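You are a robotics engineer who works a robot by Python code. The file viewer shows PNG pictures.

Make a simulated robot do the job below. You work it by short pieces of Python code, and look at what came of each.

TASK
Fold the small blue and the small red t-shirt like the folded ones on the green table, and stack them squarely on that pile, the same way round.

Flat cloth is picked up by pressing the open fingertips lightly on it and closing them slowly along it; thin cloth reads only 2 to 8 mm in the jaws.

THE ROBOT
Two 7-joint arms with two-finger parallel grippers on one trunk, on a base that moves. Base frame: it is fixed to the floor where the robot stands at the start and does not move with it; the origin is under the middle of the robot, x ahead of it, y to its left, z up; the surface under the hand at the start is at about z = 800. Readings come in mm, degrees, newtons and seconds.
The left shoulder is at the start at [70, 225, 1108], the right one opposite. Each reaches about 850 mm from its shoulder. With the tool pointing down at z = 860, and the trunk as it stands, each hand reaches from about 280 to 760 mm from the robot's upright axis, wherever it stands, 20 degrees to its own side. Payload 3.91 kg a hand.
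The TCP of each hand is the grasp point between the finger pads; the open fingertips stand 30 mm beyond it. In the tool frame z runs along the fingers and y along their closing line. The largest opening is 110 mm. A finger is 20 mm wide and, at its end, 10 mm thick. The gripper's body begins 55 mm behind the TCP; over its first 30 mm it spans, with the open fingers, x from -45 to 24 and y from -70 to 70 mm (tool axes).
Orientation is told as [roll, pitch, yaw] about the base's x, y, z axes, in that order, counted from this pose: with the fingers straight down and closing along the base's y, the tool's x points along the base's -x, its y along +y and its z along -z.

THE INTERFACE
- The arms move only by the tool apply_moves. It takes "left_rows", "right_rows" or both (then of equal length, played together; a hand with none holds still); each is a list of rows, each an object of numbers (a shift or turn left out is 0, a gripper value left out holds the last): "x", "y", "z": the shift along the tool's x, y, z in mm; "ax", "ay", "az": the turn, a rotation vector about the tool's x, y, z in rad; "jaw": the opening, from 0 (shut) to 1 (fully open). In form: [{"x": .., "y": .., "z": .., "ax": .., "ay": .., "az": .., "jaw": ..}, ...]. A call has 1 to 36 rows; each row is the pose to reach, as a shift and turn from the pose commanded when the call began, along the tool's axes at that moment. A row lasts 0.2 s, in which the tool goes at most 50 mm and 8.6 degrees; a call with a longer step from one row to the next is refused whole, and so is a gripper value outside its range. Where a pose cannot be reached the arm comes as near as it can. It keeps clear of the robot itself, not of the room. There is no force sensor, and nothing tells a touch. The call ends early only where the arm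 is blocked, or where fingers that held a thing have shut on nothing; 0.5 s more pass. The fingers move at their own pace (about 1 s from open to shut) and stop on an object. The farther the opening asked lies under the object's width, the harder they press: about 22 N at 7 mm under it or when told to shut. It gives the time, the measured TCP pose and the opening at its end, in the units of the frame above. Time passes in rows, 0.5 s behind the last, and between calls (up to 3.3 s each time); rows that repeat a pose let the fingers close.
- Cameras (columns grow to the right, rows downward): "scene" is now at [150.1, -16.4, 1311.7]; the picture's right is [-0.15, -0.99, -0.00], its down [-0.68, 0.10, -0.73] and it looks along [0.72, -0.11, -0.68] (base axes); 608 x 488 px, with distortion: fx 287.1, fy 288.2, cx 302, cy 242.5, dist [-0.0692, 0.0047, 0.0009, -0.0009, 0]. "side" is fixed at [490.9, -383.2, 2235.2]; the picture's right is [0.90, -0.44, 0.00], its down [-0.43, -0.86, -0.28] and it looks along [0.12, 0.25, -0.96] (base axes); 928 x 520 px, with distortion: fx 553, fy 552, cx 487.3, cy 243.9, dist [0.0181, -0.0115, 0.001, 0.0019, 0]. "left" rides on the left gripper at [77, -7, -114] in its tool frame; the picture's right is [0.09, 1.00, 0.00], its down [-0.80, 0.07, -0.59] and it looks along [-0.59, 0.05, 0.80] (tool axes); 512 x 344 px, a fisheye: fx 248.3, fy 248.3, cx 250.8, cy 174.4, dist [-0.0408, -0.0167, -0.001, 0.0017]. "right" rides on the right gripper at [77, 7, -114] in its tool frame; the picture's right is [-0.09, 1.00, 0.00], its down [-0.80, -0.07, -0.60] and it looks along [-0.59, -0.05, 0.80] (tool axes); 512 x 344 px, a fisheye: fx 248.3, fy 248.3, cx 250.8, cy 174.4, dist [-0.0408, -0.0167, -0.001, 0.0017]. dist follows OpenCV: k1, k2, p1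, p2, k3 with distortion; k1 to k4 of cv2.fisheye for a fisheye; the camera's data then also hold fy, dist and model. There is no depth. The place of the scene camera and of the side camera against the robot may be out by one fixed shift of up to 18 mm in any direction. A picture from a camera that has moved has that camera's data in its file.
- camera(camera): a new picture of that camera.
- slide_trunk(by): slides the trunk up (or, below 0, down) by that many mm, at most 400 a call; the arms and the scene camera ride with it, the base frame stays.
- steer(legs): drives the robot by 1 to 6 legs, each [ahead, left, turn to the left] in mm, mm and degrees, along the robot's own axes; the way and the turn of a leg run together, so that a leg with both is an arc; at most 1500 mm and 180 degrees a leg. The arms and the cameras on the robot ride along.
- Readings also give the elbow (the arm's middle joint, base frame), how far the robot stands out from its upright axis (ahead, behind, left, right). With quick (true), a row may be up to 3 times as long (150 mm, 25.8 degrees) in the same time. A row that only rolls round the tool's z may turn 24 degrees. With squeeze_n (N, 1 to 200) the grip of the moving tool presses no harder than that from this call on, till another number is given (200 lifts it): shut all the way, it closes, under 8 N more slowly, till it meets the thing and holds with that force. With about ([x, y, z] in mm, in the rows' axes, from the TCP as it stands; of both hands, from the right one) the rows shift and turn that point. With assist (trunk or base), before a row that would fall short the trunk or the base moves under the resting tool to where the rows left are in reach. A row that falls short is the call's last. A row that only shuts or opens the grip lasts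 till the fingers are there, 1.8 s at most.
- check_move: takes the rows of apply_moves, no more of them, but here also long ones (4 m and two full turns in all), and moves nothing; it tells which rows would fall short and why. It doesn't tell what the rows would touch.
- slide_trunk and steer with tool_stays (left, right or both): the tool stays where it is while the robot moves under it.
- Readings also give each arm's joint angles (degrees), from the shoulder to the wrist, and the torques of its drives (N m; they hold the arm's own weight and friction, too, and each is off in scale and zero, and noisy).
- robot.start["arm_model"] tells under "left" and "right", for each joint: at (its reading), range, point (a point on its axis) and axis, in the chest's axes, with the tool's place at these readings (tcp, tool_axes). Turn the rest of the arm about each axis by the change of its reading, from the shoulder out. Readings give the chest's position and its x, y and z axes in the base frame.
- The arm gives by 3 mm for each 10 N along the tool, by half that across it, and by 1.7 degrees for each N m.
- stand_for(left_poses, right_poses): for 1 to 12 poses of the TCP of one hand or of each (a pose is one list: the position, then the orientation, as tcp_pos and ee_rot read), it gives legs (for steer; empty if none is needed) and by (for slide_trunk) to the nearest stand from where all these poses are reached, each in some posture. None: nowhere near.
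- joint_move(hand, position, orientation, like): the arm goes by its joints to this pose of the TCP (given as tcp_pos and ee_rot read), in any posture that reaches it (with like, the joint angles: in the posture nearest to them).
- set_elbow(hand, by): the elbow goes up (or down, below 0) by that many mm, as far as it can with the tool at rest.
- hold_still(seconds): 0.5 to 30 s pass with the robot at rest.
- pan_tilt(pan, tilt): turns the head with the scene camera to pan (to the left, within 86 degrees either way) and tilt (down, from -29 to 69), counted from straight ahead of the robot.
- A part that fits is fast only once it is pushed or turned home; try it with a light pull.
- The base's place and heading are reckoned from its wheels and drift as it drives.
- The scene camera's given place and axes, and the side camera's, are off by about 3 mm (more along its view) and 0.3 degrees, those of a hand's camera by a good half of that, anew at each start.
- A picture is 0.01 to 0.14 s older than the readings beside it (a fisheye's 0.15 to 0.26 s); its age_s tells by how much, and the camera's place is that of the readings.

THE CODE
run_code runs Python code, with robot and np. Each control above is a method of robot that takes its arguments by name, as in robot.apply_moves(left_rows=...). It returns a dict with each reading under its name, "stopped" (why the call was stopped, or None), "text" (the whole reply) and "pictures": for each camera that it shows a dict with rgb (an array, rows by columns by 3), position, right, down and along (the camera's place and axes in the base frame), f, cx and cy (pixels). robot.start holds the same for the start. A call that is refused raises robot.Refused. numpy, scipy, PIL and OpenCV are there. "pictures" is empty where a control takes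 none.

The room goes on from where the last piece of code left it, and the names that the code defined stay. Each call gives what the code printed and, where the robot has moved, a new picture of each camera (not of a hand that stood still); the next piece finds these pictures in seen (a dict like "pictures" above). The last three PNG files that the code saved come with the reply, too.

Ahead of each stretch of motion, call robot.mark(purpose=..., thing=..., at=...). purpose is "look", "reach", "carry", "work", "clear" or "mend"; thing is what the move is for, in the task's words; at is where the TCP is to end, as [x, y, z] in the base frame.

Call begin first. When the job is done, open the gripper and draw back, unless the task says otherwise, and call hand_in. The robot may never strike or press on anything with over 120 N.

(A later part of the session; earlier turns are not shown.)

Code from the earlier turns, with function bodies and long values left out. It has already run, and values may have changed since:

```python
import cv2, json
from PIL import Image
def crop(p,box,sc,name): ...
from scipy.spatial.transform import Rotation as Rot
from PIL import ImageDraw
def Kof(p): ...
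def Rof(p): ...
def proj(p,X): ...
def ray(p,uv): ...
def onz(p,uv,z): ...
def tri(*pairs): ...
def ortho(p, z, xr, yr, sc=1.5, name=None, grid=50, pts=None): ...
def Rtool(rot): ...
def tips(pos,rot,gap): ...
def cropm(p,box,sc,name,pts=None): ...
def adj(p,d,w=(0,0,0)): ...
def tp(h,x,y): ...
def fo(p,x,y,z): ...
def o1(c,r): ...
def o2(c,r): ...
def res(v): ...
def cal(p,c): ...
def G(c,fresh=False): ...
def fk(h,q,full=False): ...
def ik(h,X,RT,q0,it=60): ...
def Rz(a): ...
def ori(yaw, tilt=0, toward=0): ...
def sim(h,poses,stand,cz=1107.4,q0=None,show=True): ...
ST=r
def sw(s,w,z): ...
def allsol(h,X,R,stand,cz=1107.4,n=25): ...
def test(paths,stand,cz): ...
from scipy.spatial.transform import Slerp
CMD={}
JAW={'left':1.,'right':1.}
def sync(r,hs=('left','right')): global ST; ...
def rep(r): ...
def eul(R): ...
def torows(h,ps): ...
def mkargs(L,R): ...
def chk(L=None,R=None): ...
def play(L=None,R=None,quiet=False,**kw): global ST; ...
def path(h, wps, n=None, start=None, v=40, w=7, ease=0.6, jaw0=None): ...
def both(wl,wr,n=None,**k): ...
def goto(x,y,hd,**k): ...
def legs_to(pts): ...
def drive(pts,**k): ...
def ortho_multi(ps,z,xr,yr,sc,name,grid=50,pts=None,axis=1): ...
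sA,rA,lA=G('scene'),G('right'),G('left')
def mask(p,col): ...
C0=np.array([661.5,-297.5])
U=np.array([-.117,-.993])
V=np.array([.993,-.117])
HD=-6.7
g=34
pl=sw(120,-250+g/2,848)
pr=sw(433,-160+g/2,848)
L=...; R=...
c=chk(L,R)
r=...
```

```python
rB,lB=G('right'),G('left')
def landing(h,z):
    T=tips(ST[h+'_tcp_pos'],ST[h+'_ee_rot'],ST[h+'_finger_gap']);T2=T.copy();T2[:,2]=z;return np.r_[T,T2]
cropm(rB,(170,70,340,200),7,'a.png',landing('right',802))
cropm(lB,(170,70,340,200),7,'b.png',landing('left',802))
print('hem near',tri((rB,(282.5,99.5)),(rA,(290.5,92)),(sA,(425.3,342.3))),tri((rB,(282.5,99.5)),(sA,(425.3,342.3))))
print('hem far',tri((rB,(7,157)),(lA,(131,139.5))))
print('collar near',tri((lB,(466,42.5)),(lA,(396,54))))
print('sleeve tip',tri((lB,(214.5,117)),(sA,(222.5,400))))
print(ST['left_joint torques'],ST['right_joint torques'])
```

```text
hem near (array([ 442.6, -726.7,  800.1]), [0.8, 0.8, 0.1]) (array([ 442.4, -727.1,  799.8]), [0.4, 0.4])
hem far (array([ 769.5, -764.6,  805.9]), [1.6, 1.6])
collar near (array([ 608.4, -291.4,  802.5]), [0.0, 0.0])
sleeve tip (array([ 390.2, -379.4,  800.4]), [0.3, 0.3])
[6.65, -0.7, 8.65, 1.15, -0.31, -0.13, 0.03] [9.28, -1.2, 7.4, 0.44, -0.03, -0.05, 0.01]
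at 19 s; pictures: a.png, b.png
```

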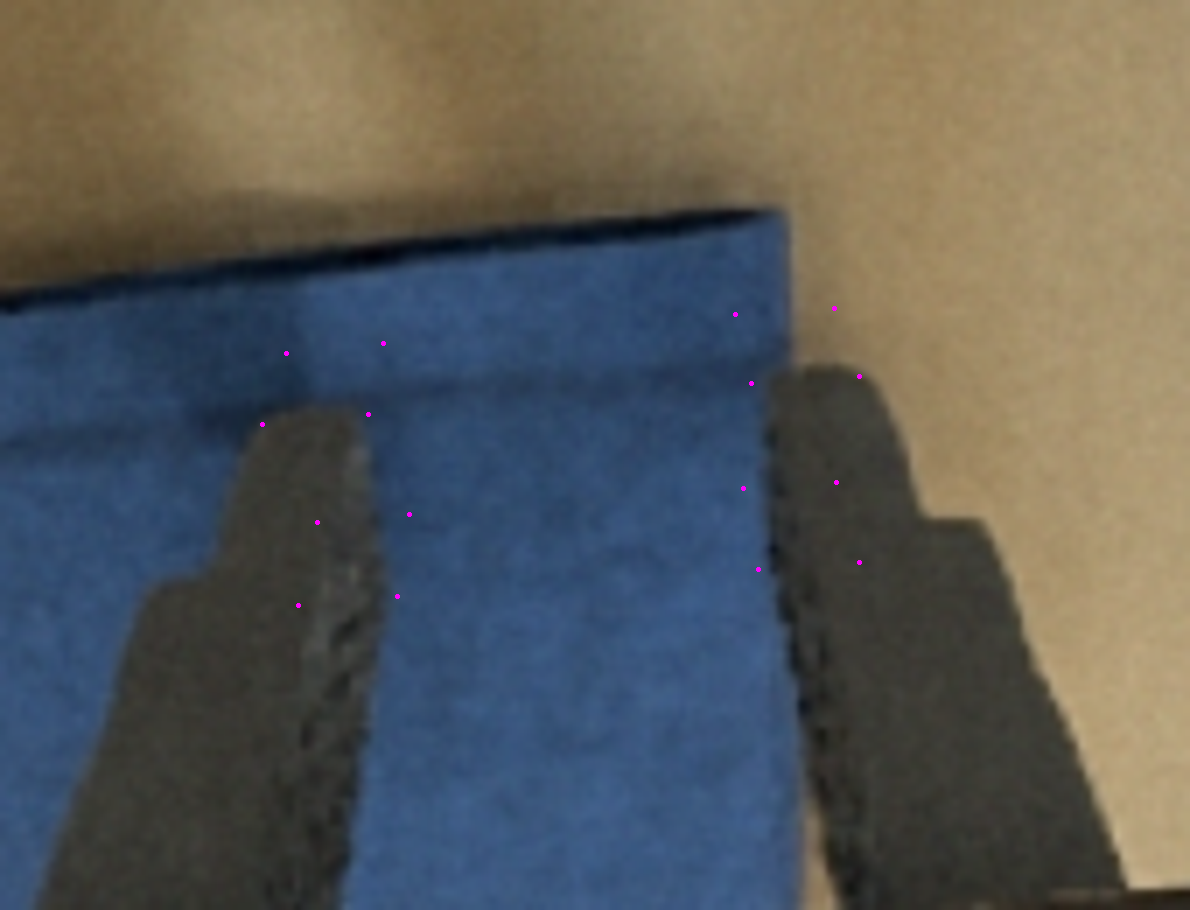

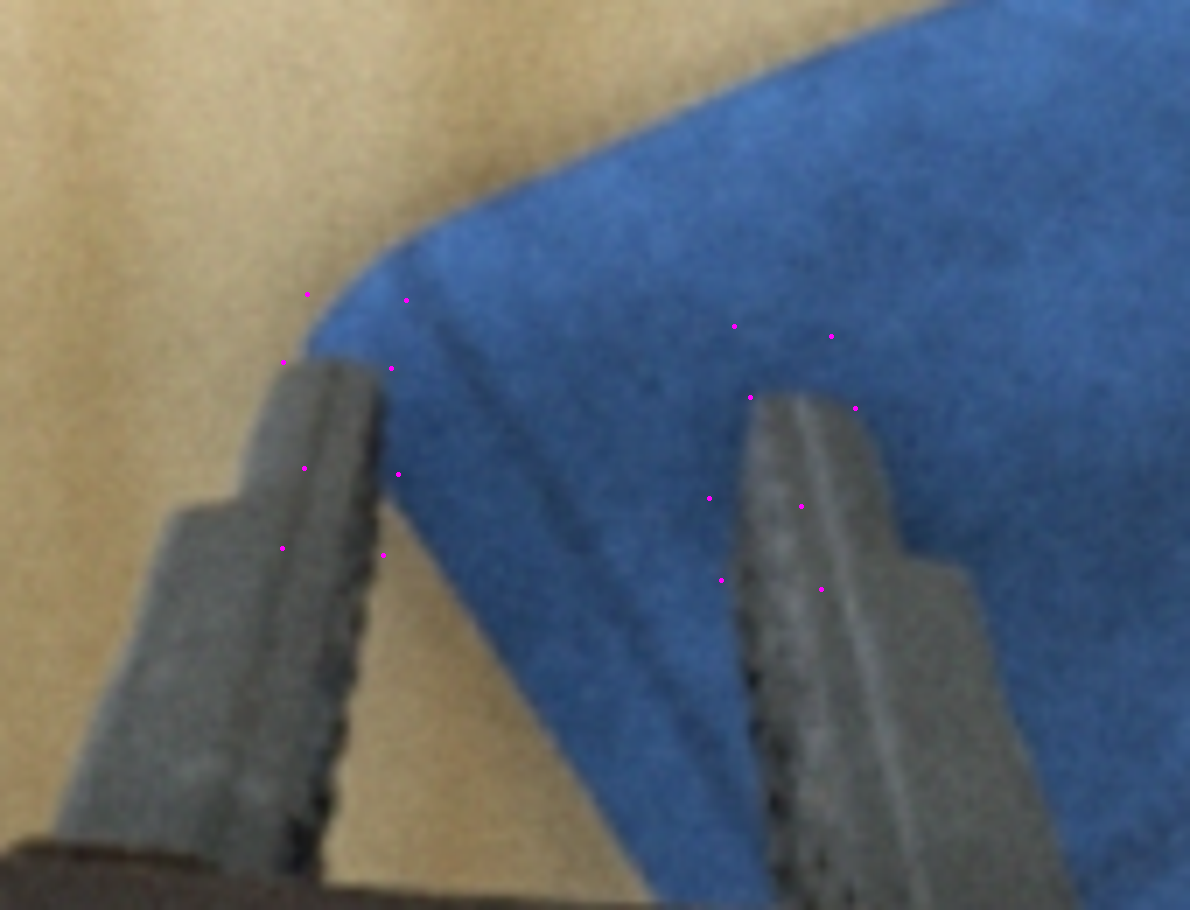

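```python
pl=np.r_[pl[:2]+[1,-1],826.5];pr=np.r_[pr[:2]+[1,-2],826.5]
robot.mark(purpose='reach',thing='the small blue t-shirt, near sleeve and hem corner',at=pl.round().tolist())
L,R=both([(pl,None,None)],[(pr,None,None)],n=4)
r=play(L,R);print(ST['left_joint torques'],ST['right_joint torques'])
def hz(name='h.png',hs=('left','right'),box=(130,40,380,210),sc=3):
    Image.fromarray(np.concatenate([np.array(cropm(seen_(h),box,sc,None)) for h in hs],1)).save(name)
def seen_(c): return robot.camera(camera=c)['pictures'][c]
hz()
```

```text
t 20.5 stopped None base [147.3, -480.3, -5.9] chest [147.4, -477.7, 1163.4]
left [415.5, -388.4, 832.0] [0.3, 0.0, -96.9] gap 32.7 d [-1.6  2.   5.5] q [97, 34, -114, 140, -72, -12, 102] el [511.0, -135.0, 1185.0]
right [469.4, -712.2, 832.1] [-0.4, -0.1, 83.1] gap 33.7 d [-0.4  0.5  5.6] q [108, 51, -125, 129, -66, -5, 74] el [361.0, -951.0, 1213.0]
EXTRA ["left joints allow a turn about the tool's z of: [280.0, -70.0]", "right joints allow a turn about the tool's z of: [100.0, -250.0]"]
[4.52, -0.47, 4.99, 0.42, 0.43, 0.15, 0.0] [6.25, -2.02, 4.42, 0.15, 0.34, 0.02, 0.03]
at 21 s; pictures: scene, right, left, side, h.png
```

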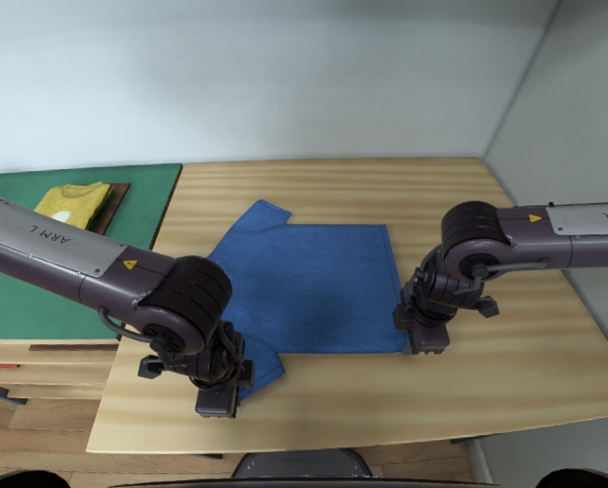

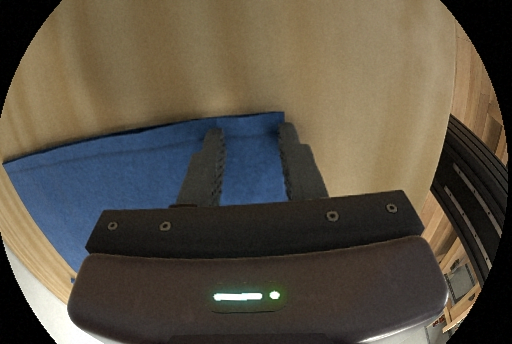

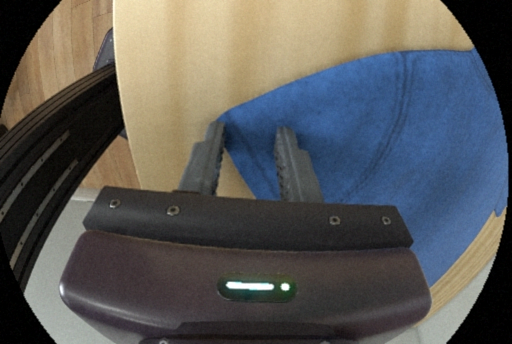

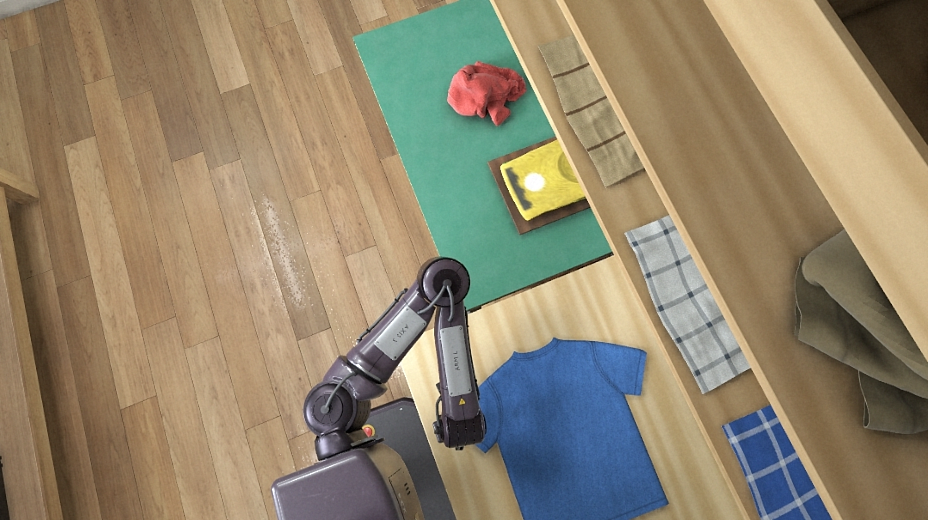

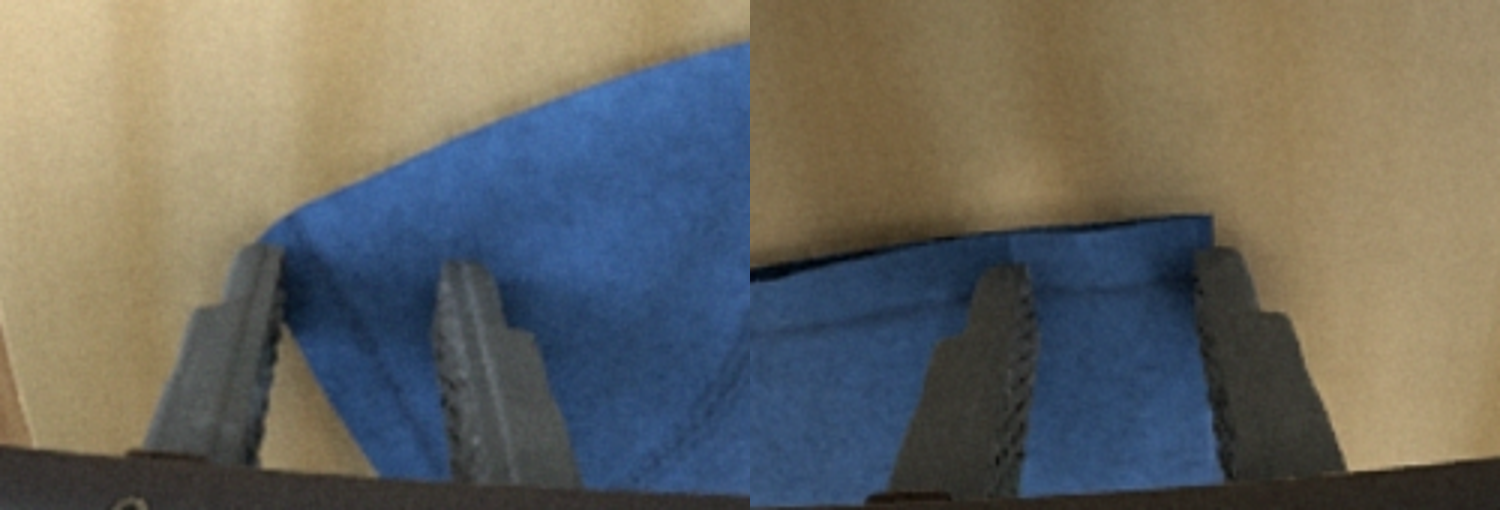

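```python
def pinchrows(h,d,shift,z=None,n=5):
    # close along the cloth; TCP shifts by 'shift' mm along unit d meanwhile
    X,R=CMD[h];j0=JAW[h];o=[];X=X.copy()
    if z is not None: X[2]=z
    g0=j0*110;gs=list(np.linspace(g0,12,n)[1:])+[0,0,0]
    fr=[0]+[(g0-a)/g0 for a in gs[:-1]]
    for a,f in zip(gs,fr): o.append((X+np.r_[d,0]*shift*f,R,a/110))
    return o
robot.mark(purpose='work',thing='the small blue t-shirt, pinch the near side',at=(pl+np.r_[V*13,2]).round().tolist())
r=play(pinchrows('left',V,13,829),pinchrows('right',V,13,829));hz()
```

```text
t 22.2 stopped None base [147.2, -480.3, -5.9] chest [147.6, -478.0, 1163.2]
left [427.1, -390.3, 832.2] [-0.2, -0.1, -97.0] gap 5.0 d [-2.9  1.6  3.2] q [97, 35, -114, 138, -72, -11, 99] el [509.0, -131.0, 1186.0]
right [481.5, -713.8, 832.4] [-0.2, 0.0, 83.1] gap 4.3 d [-1.2  0.5  3.4] q [107, 50, -125, 126, -66, -4, 73] el [365.0, -949.0, 1213.0]
EXTRA ["left joints allow a turn about the tool's z of: [280.0, -70.0]", "right joints allow a turn about the tool's z of: [100.0, -250.0]"]
at 22 s; pictures: scene, right, left, side, h.png
```

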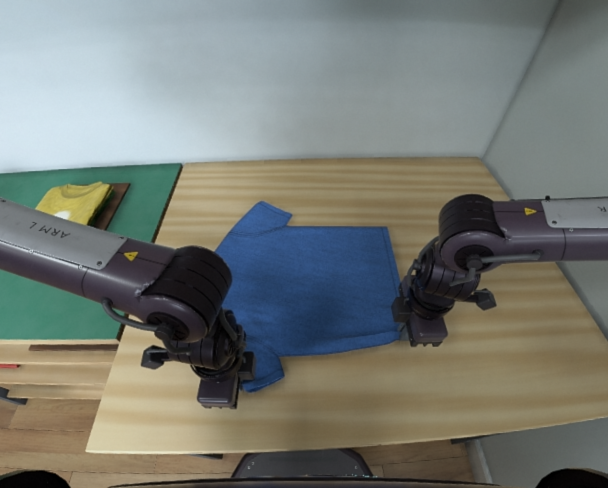

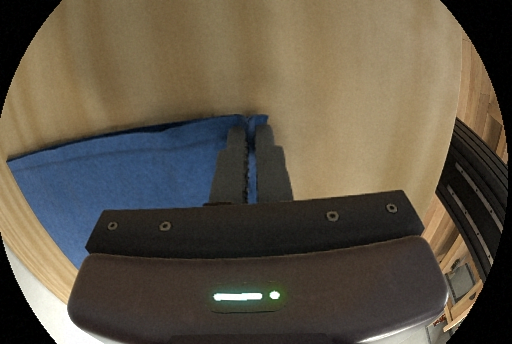

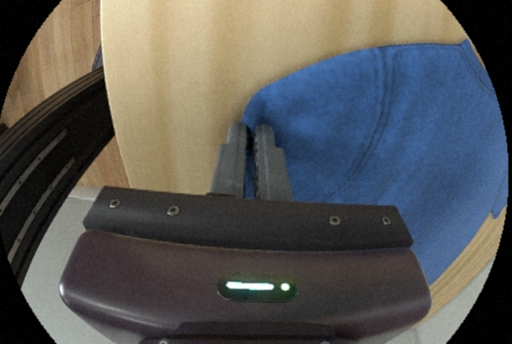

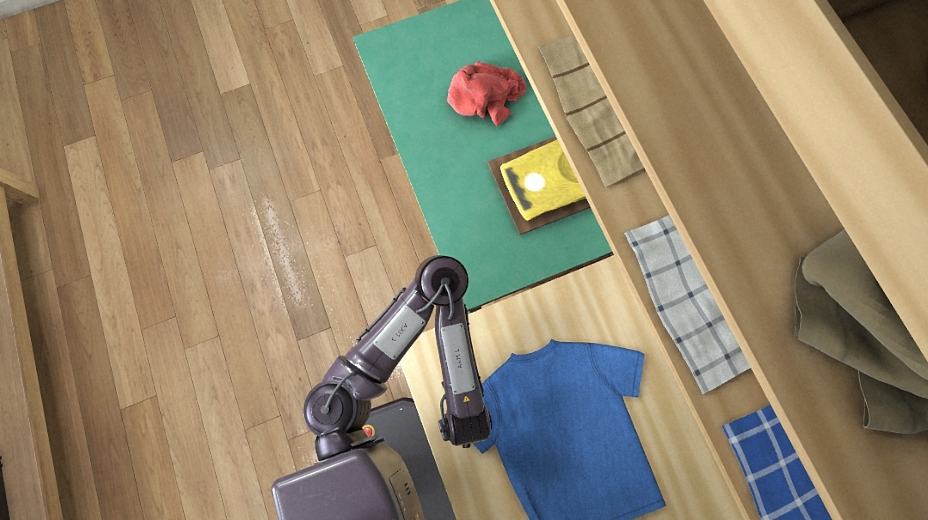

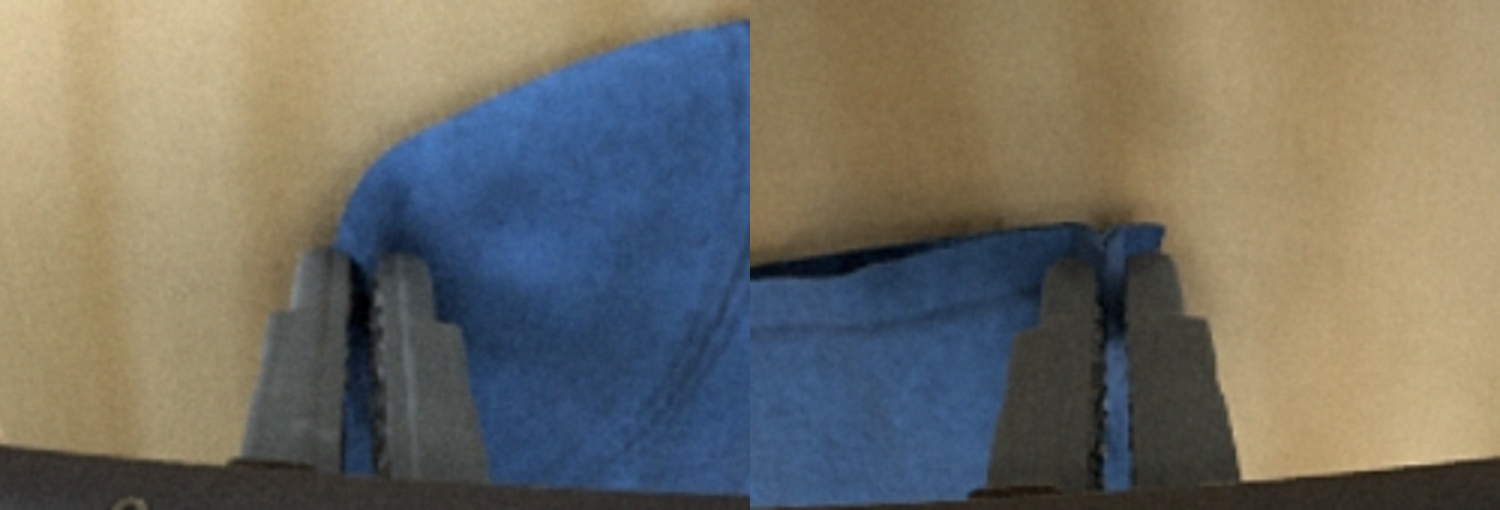

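```python
C0=C0-5*V
def tipof(h):
    X,R=CMD[h];return X+30*R[:,2]
def tosw(X): d=np.array(X)[:2]-C0;return np.array([d@U,d@V]).round(1)
def arc(h,end,hgt,R1,n,jaw=0.,lead=1.0):
    # fingertip point goes over an arch to 'end'
    A=tipof(h);R0=CMD[h][1];sl=Slerp([0,1],Rot.from_matrix([R0,R1]));o=[]
    for i in range(1,n+1):
        u=i/n;u=.5*u+.5*(.5-.5*np.cos(np.pi*u));a=np.pi*u;f=.5-.5*np.cos(a)
        f=.75*f+.25*u
        T=A+(np.array(end)-A)*f+[0,0,hgt*np.sin(a)];R=sl(min(1,u*lead)).as_matrix()
        o.append((T-30*R[:,2],R,jaw))
    return o
print(tosw(tipof('left')),tosw(tipof('right')))
L=arc('left',sw(120,40,821),100,ori(HD-90,-20,HD),16);R=arc('right',sw(433,-50,822),36,ori(HD+90,-32,HD),16)
c=chk(L,R)
if 'fall short' not in c['text']:
    robot.mark(purpose='work',thing='the small blue t-shirt, fold the near side',at=L[-1][0].round().tolist())
    r=play(L,R);hz()
```

```text
[ 120.8 -213.8] [ 434.8 -123.7]
every row is in reach
t 26.5 stopped None base [147.3, -480.3, -5.9] chest [151.4, -478.7, 1162.5]
left [691.7, -419.7, 850.1] [-19.8, -0.1, -97.0] gap 5.0 d [-0.7  2.3  0.9] q [102, 5, -134, 59, -73, 47, 48] el [535.0, -283.0, 1214.0]
right [572.6, -723.6, 848.2] [31.9, 0.0, 83.1] gap 4.0 d [ 0.6 -0.7  0.8] q [106, 20, -136, 78, -76, 48, 46] el [460.0, -827.0, 1227.0]
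EXTRA ["left joints allow a turn about the tool's z of: [230.0, -130.0]", "right joints allow a turn about the tool's z of: [130.0, -220.0]"]
at 27 s; pictures: scene, right, left, side, h.png
```

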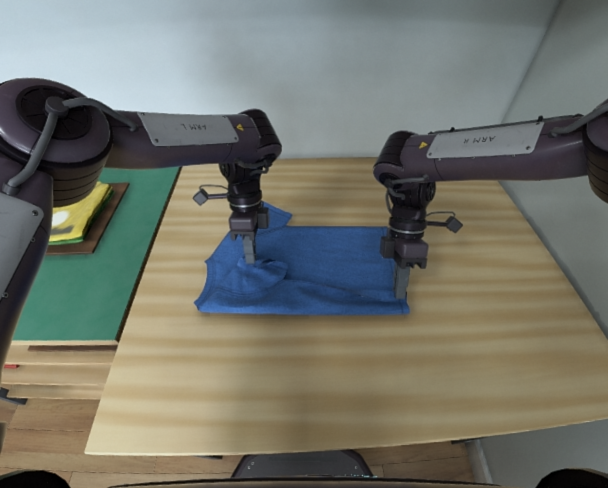

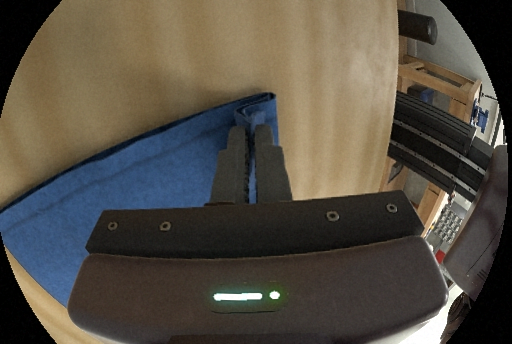

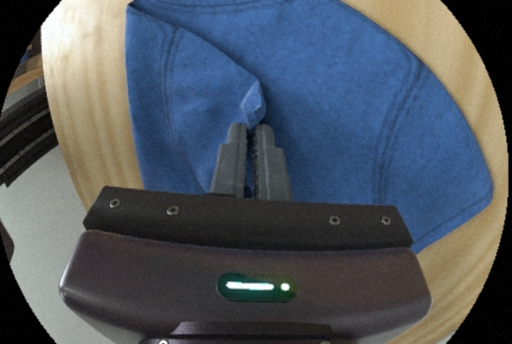

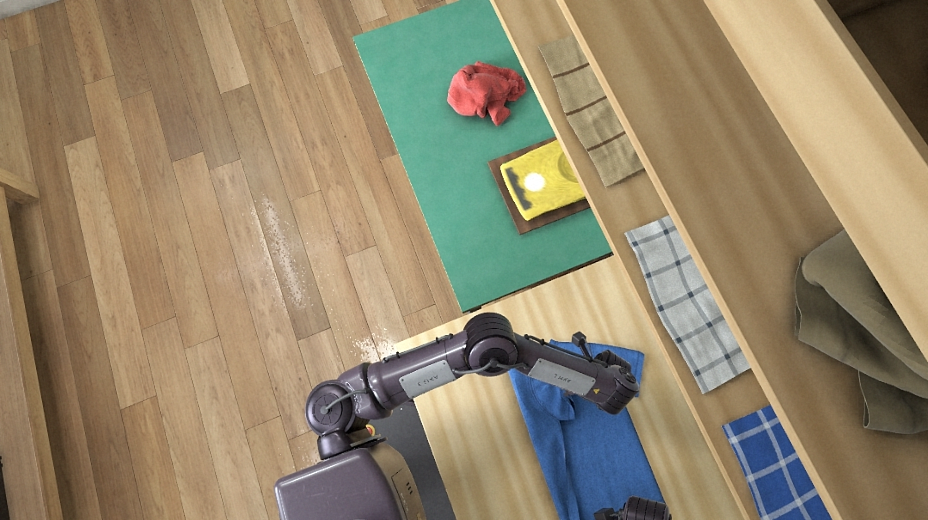

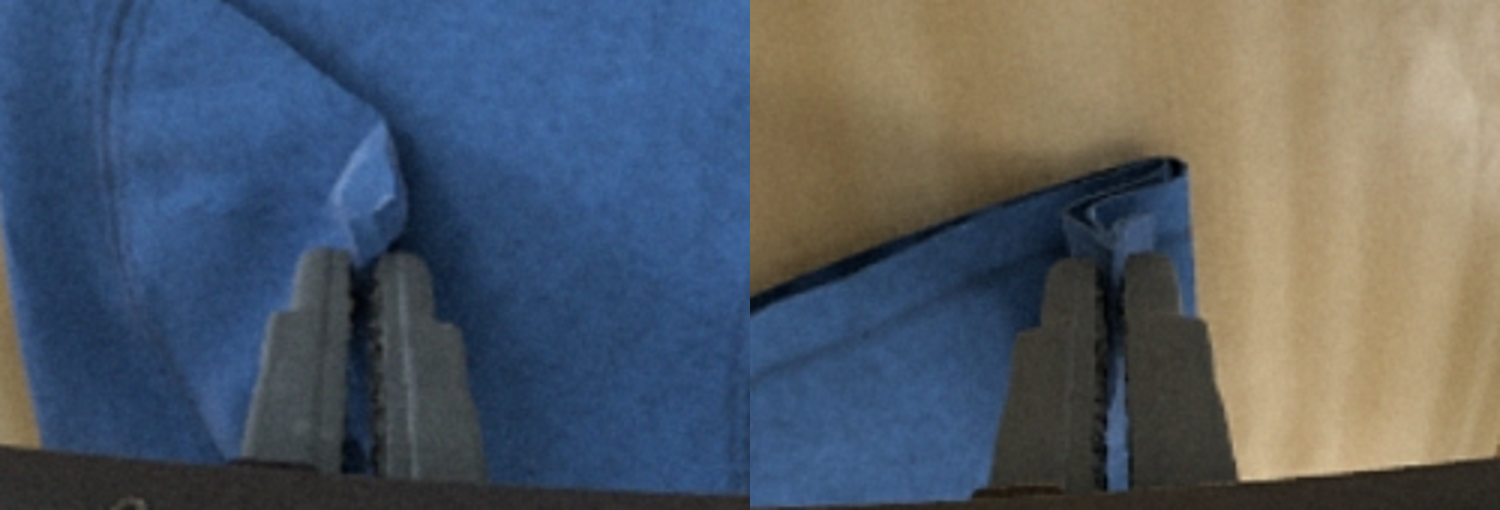

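```python
def osw(p,z,name,sr=(-40,500),wr=(-200,290),sc=2,lines=(-88,0,88)):
    ss=np.arange(sr[0],sr[1],1/sc);ws=np.arange(wr[1],wr[0],-1/sc);Sg,Wg=np.meshgrid(ss,ws)
    X=C0+Sg.ravel()[:,None]*U+Wg.ravel()[:,None]*V
    uv=proj(p,np.c_[X,np.full(len(X),z)]).astype(np.float32)
    im=cv2.remap(p['rgb'],uv[:,0].reshape(Sg.shape),uv[:,1].reshape(Sg.shape),cv2.INTER_CUBIC)
    im=(255*(im/255.)**.8).astype(np.uint8)
    I=Image.fromarray(im);D=ImageDraw.Draw(I,'RGBA')
    for s in range(int(np.ceil(sr[0]/50))*50,sr[1],50):
        c=(s-sr[0])*sc;D.line([(c,0),(c,I.height)],fill=(255,255,255,45));D.text((c+2,2),str(s),fill=(0,0,0,255))
    for w in range(int(np.ceil(wr[0]/50))*50,wr[1],50):
        r_=(wr[1]-w)*sc;D.line([(0,r_),(I.width,r_)],fill=(255,255,255,45));D.text((2,r_-11),str(w),fill=(0,0,0,255))
    for w in lines: r_=(wr[1]-w)*sc;D.line([(0,r_),(I.width,r_)],fill=(255,0,255,110))
    if name: I.save(name)
    return I
osw(G('scene'),803,'a.png');osw(G('left'),803,'b.png',sr=(-40,250),wr=(-150,200),sc=2.5)
```

```text
at 27 s; pictures: a.png, b.png
```

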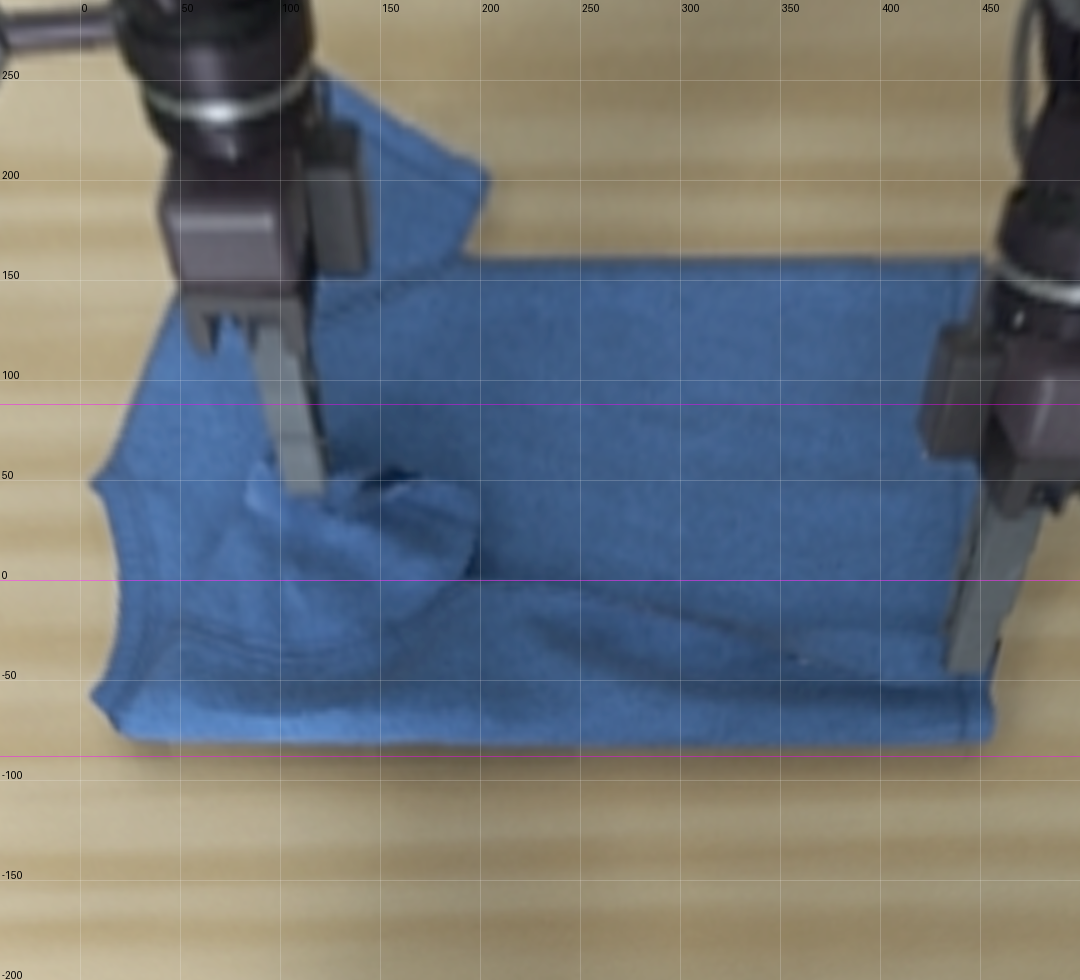

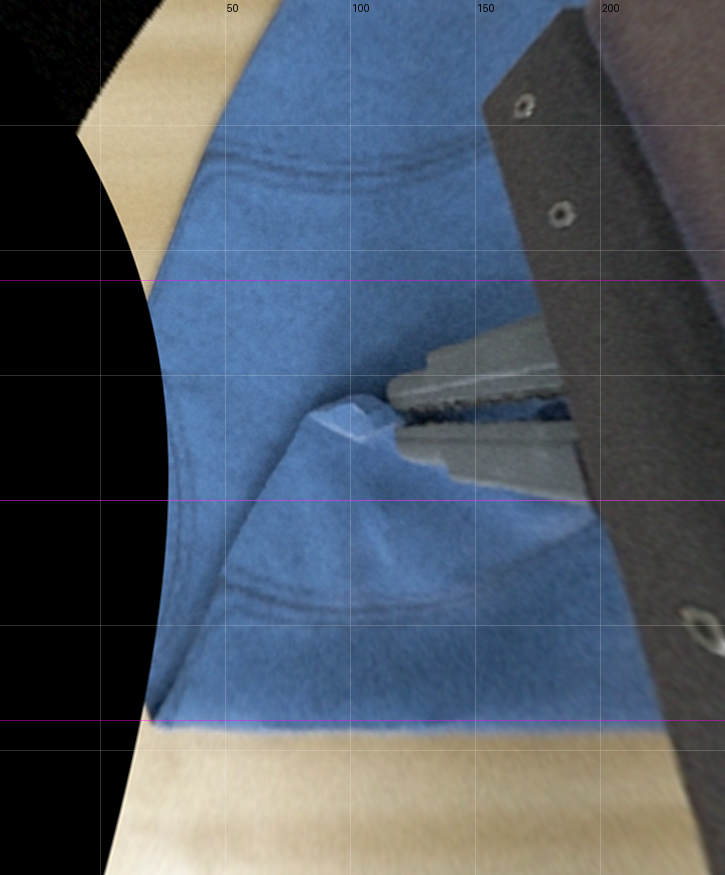

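```python
def tipw(T,R,j): return (np.array(T)-30*R[:,2],R,j)
wl=[tipw(sw(120,58,822),ori(HD-90,-12,HD),.4),tipw(sw(120,85,822),ori(HD-90,-5,HD),.4),tipw(sw(120,105,880),ori(HD-90),.35)]
wr=[tipw(sw(433,-32,822),ori(HD+90,-20,HD),.4),tipw(sw(433,-5,822),ori(HD+90,-10,HD),.4),tipw(sw(433,30,880),ori(HD+90),.35)]
L=path('left',wl[:1],3,ease=0);R=path('right',wr[:1],3,ease=0)
L=[(X,Rr,.4) for X,Rr,j in L];R=[(X,Rr,.4) for X,Rr,j in R]
L=[(CMD['left'][0],CMD['left'][1],.15)]+L;R=[(CMD['right'][0],CMD['right'][1],.15)]+R
L+=path('left',wl[1:],6,start=L[-1],ease=.3);R+=path('right',wr[1:],6,start=R[-1],ease=.3)
c=chk(L,R)
if 'fall short' not in c['text']:
    robot.mark(purpose='clear',thing='the small blue t-shirt',at=L[-1][0].round().tolist())
    r=play(L,R);osw(G('scene'),803,'a.png')
```

```text
every row is in reach
t 33.8 stopped None base [147.3, -480.3, -5.9] chest [150.7, -478.6, 1162.5]
left [745.5, -426.0, 911.7] [0.0, 0.0, -96.7] gap 39.9 d [-1.3  2.4  1.7] q [110, 13, -125, 70, -68, 29, 56] el [525.0, -240.0, 1255.0]
right [635.6, -730.9, 910.9] [-0.2, -0.2, 83.2] gap 39.9 d [-0.1 -0.5  0.9] q [117, 35, -126, 97, -67, 19, 59] el [404.9, -891.0, 1269.0]
EXTRA ["left joints allow a turn about the tool's z of: [240.0, -120.0]", "right joints allow a turn about the tool's z of: [120.0, -240.0]"]
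at 34 s; pictures: scene, right, left, side, a.png
```

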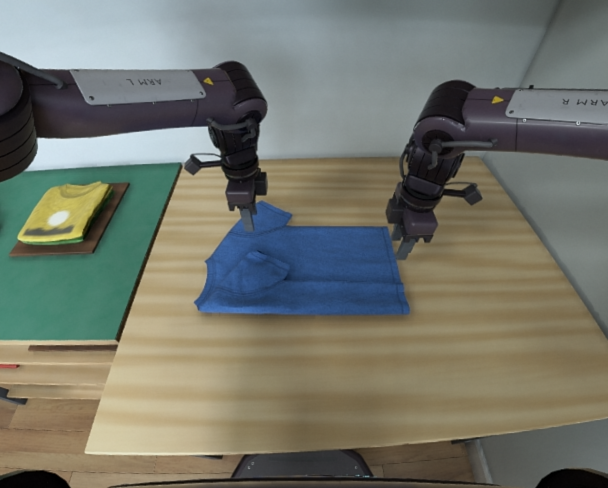

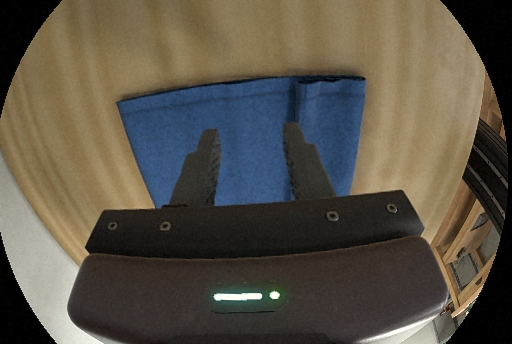

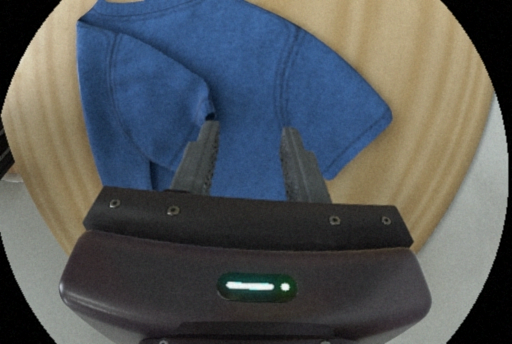

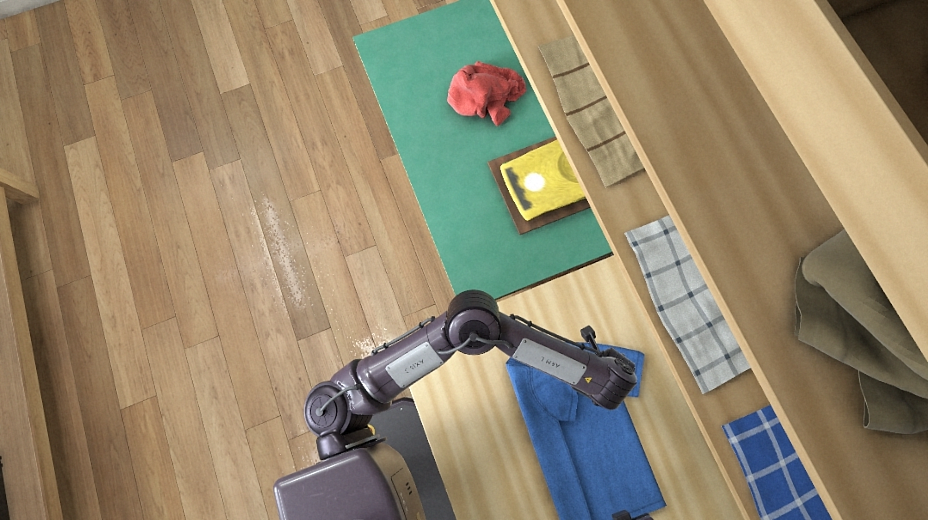

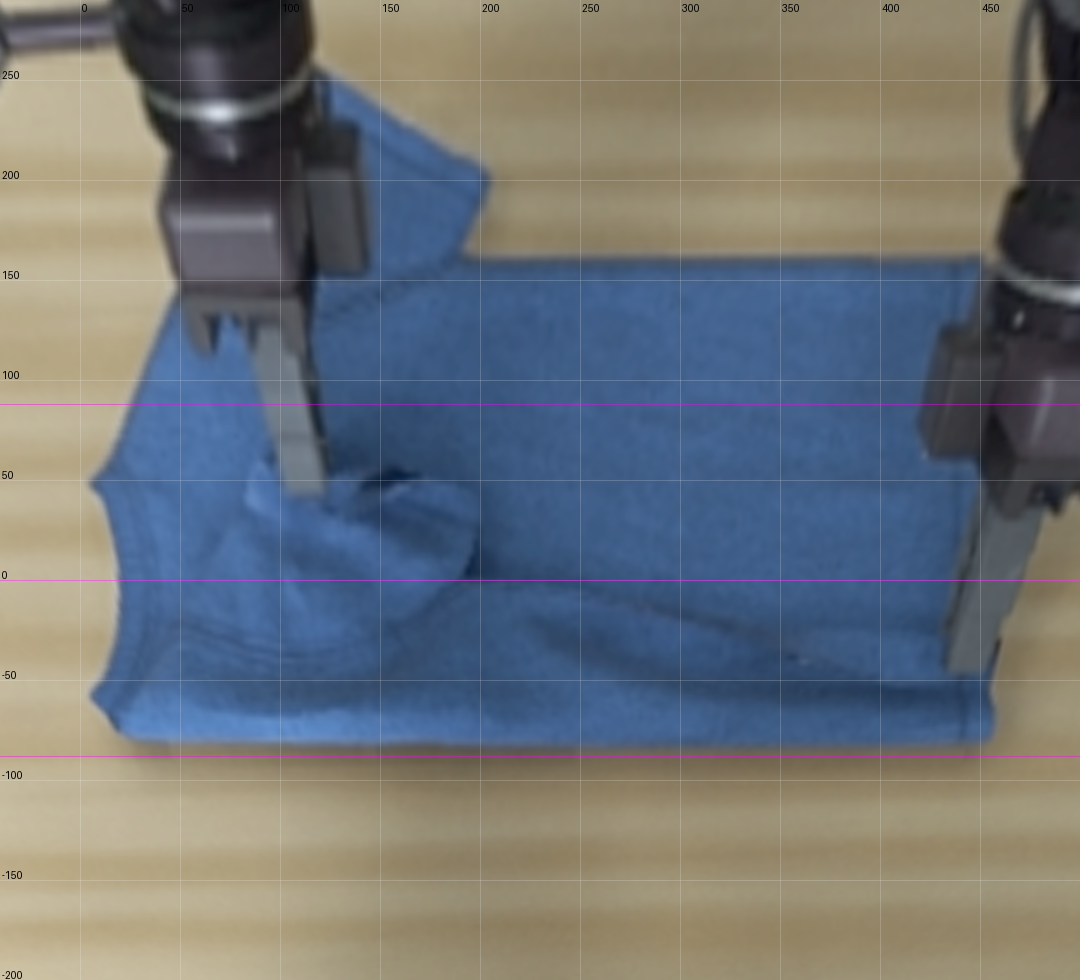

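```python
def G(c):
    p=robot.camera(camera=c)['pictures'][c]
    return cal(p,c) if c in('scene','side') else p
osw(G('scene'),803,'b.png')
robot.mark(purpose='reach',thing='the small blue t-shirt, far sleeve and hem corner',at=sw(120,229,832).round().tolist())
drive([(235,-520,-6)])
osw(G('scene'),802,'a.png')
a=osw(G('left'),801,None,sr=(-40,250),wr=(-120,290),sc=2);b=osw(G('right'),801,None,sr=(300,520),wr=(-120,290),sc=2)
Image.fromarray(np.concatenate([np.array(a),np.array(b)],1)).save('c.png')
```

```text
t 35.6 stopped None base [233.5, -514.3, -6.2] chest [240.4, -518.9, 1162.4]
left [834.5, -466.4, 910.0] [-0.2, 0.0, -96.8] gap 39.9 d [0. 0. 0.] q [110, 13, -125, 70, -68, 29, 56] el [613.0, -280.0, 1254.0]
right [724.7, -771.2, 909.7] [0.0, -0.2, 83.2] gap 39.9 d [0. 0. 0.] q [117, 35, -126, 96, -67, 19, 59] el [493.0, -931.0, 1269.0]
at 36 s; pictures: scene, right, left, side, b.png, a.png, c.png
```

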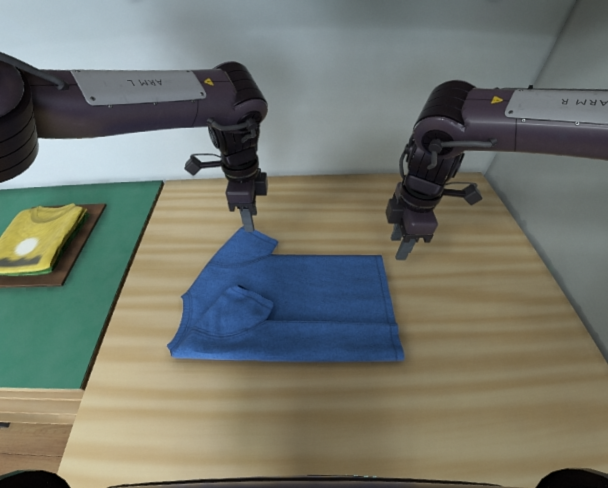

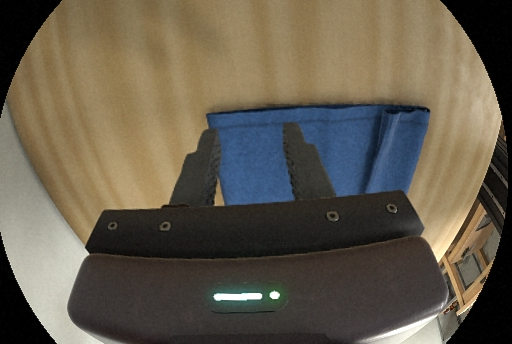

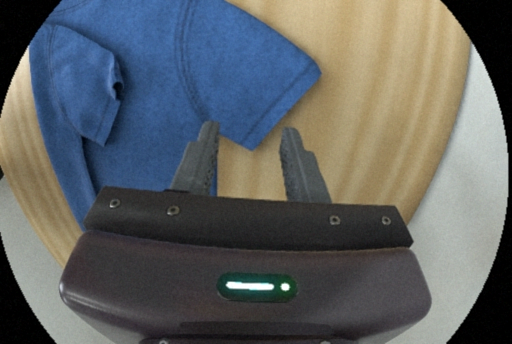

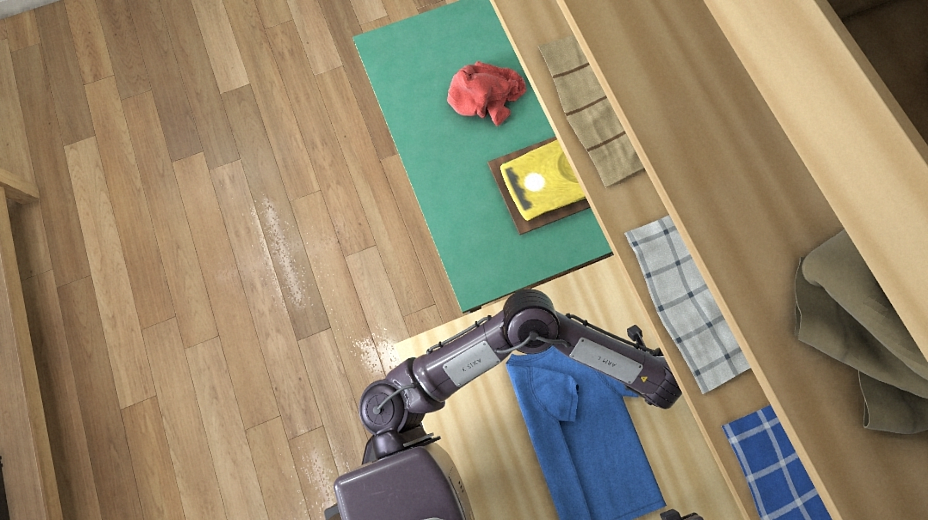

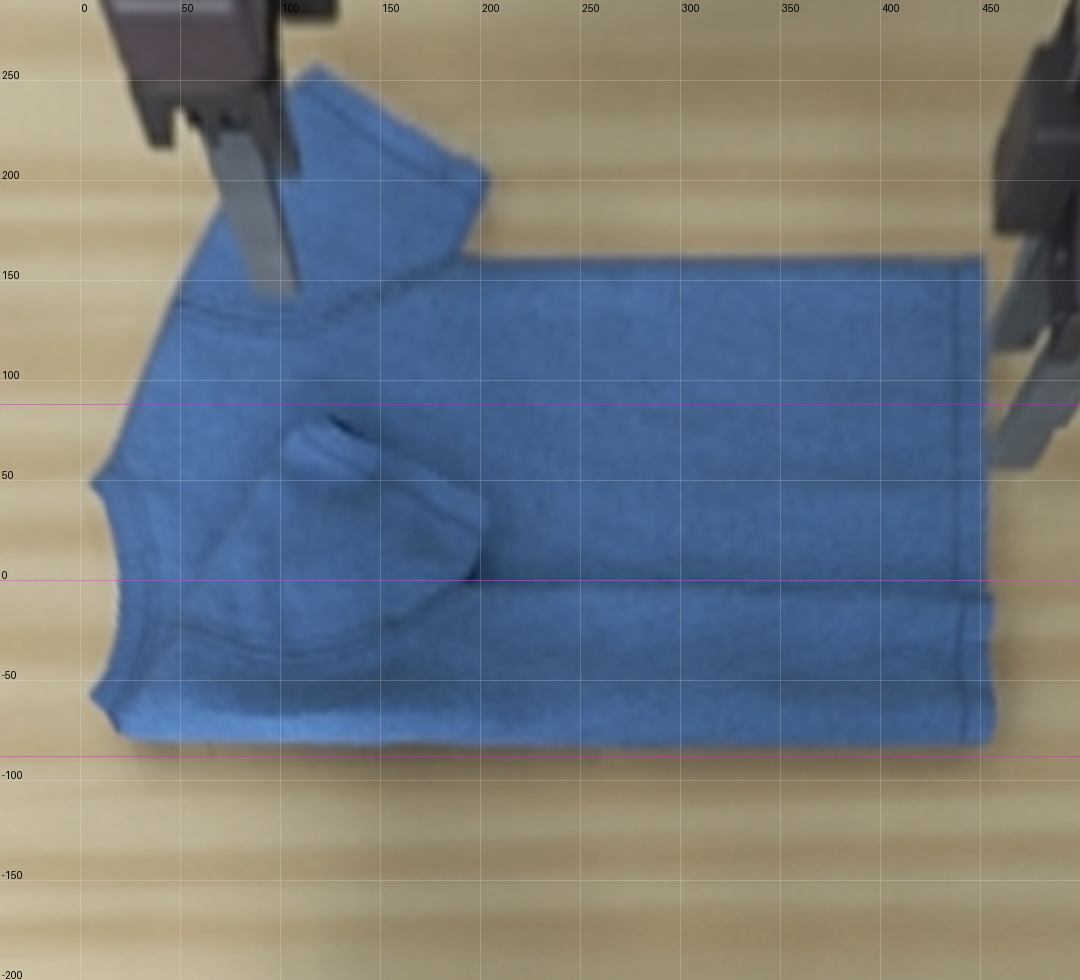

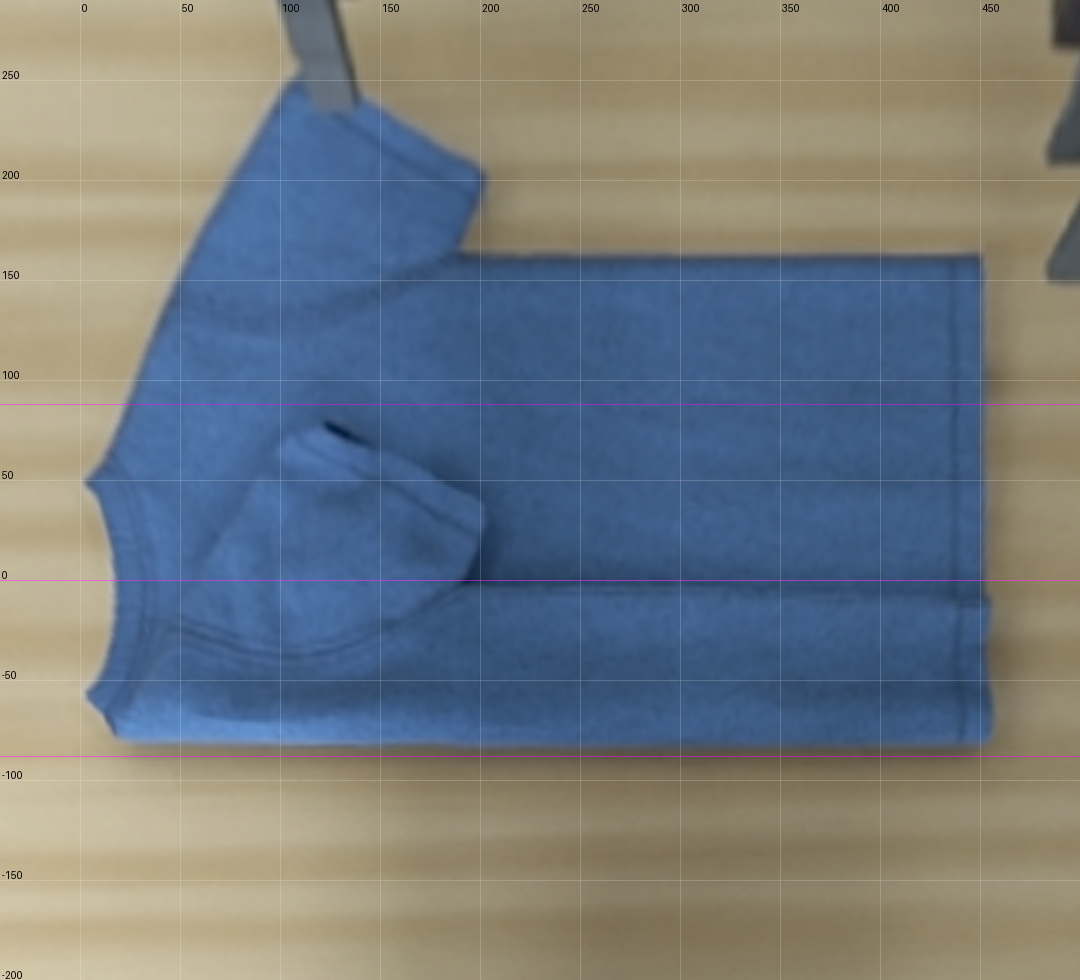

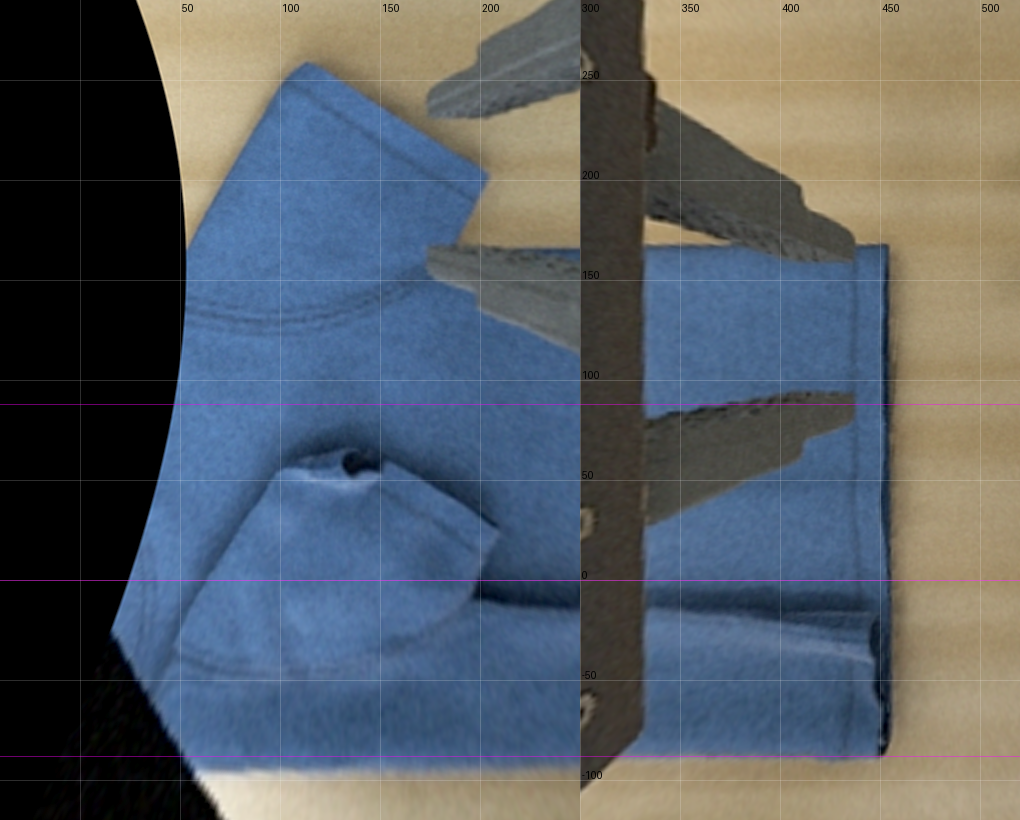

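```python
pl=sw(120,231,829);pr=sw(433,142,829)
L,R=both([(pl+[0,0,22],ori(HD-90),g/110),(pl,None,None)],[(pr+[0,0,22],ori(HD+90),g/110),(pr,None,None)],n=7)
L+=[L[-1]];R+=[R[-1]]
c=chk(L,R)
if 'fall short' not in c['text']:
    robot.mark(purpose='reach',thing='the small blue t-shirt, far sleeve and hem corner',at=pl.round().tolist())
    r=play(L,R);hz('a.png')
    if all(abs(ST[h+'_tcp_pos'][2]-832)<1.5 for h in('left','right')):
        robot.mark(purpose='work',thing='the small blue t-shirt, pinch the far side',at=sw(120,215,832).round().tolist())
        r=play(pinchrows('left',-V,16,829),pinchrows('right',-V,16,829));hz();osw(G('scene'),802,'b.png')
```

```text
every row is in reach
t 37.5 stopped None base [233.5, -514.3, -6.2] chest [237.9, -518.1, 1162.4]
left [871.3, -442.6, 832.4] [0.2, 0.0, -96.7] gap 33.7 d [-0.6  0.5  3.4] q [98, 9, -128, 53, -64, 27, 47] el [626.9, -300.0, 1193.0]
right [745.9, -743.2, 832.4] [-0.2, -0.2, 83.2] gap 34.0 d [-1.   0.3  3.4] q [105, 27, -126, 87, -61, 15, 60] el [531.9, -899.0, 1224.0]
EXTRA ["left joints allow a turn about the tool's z of: [230.0, -140.0]", "right joints allow a turn about the tool's z of: [120.0, -240.0]"]
t 39.9 stopped None base [233.6, -514.3, -6.2] chest [238.4, -518.1, 1162.2]
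left [856.7, -440.8, 832.4] [0.5, -0.3, -96.7] gap 3.3 d [0.7 0.4 3.4] q [99, 13, -126, 60, -63, 24, 50] el [625.0, -280.0, 1199.0]
right [730.9, -740.3, 832.4] [-0.3, -0.1, 83.3] gap 4.3 d [-0.1  1.3  3.4] q [106, 29, -126, 91, -61, 13, 62] el [527.0, -907.0, 1225.0]
EXTRA ["left joints allow a turn about the tool's z of: [230.0, -140.0]", "right joints allow a turn about the tool's z of: [120.0, -240.0]"]
at 40 s; pictures: scene, right, left, side, a.png, h.png, b.png
```

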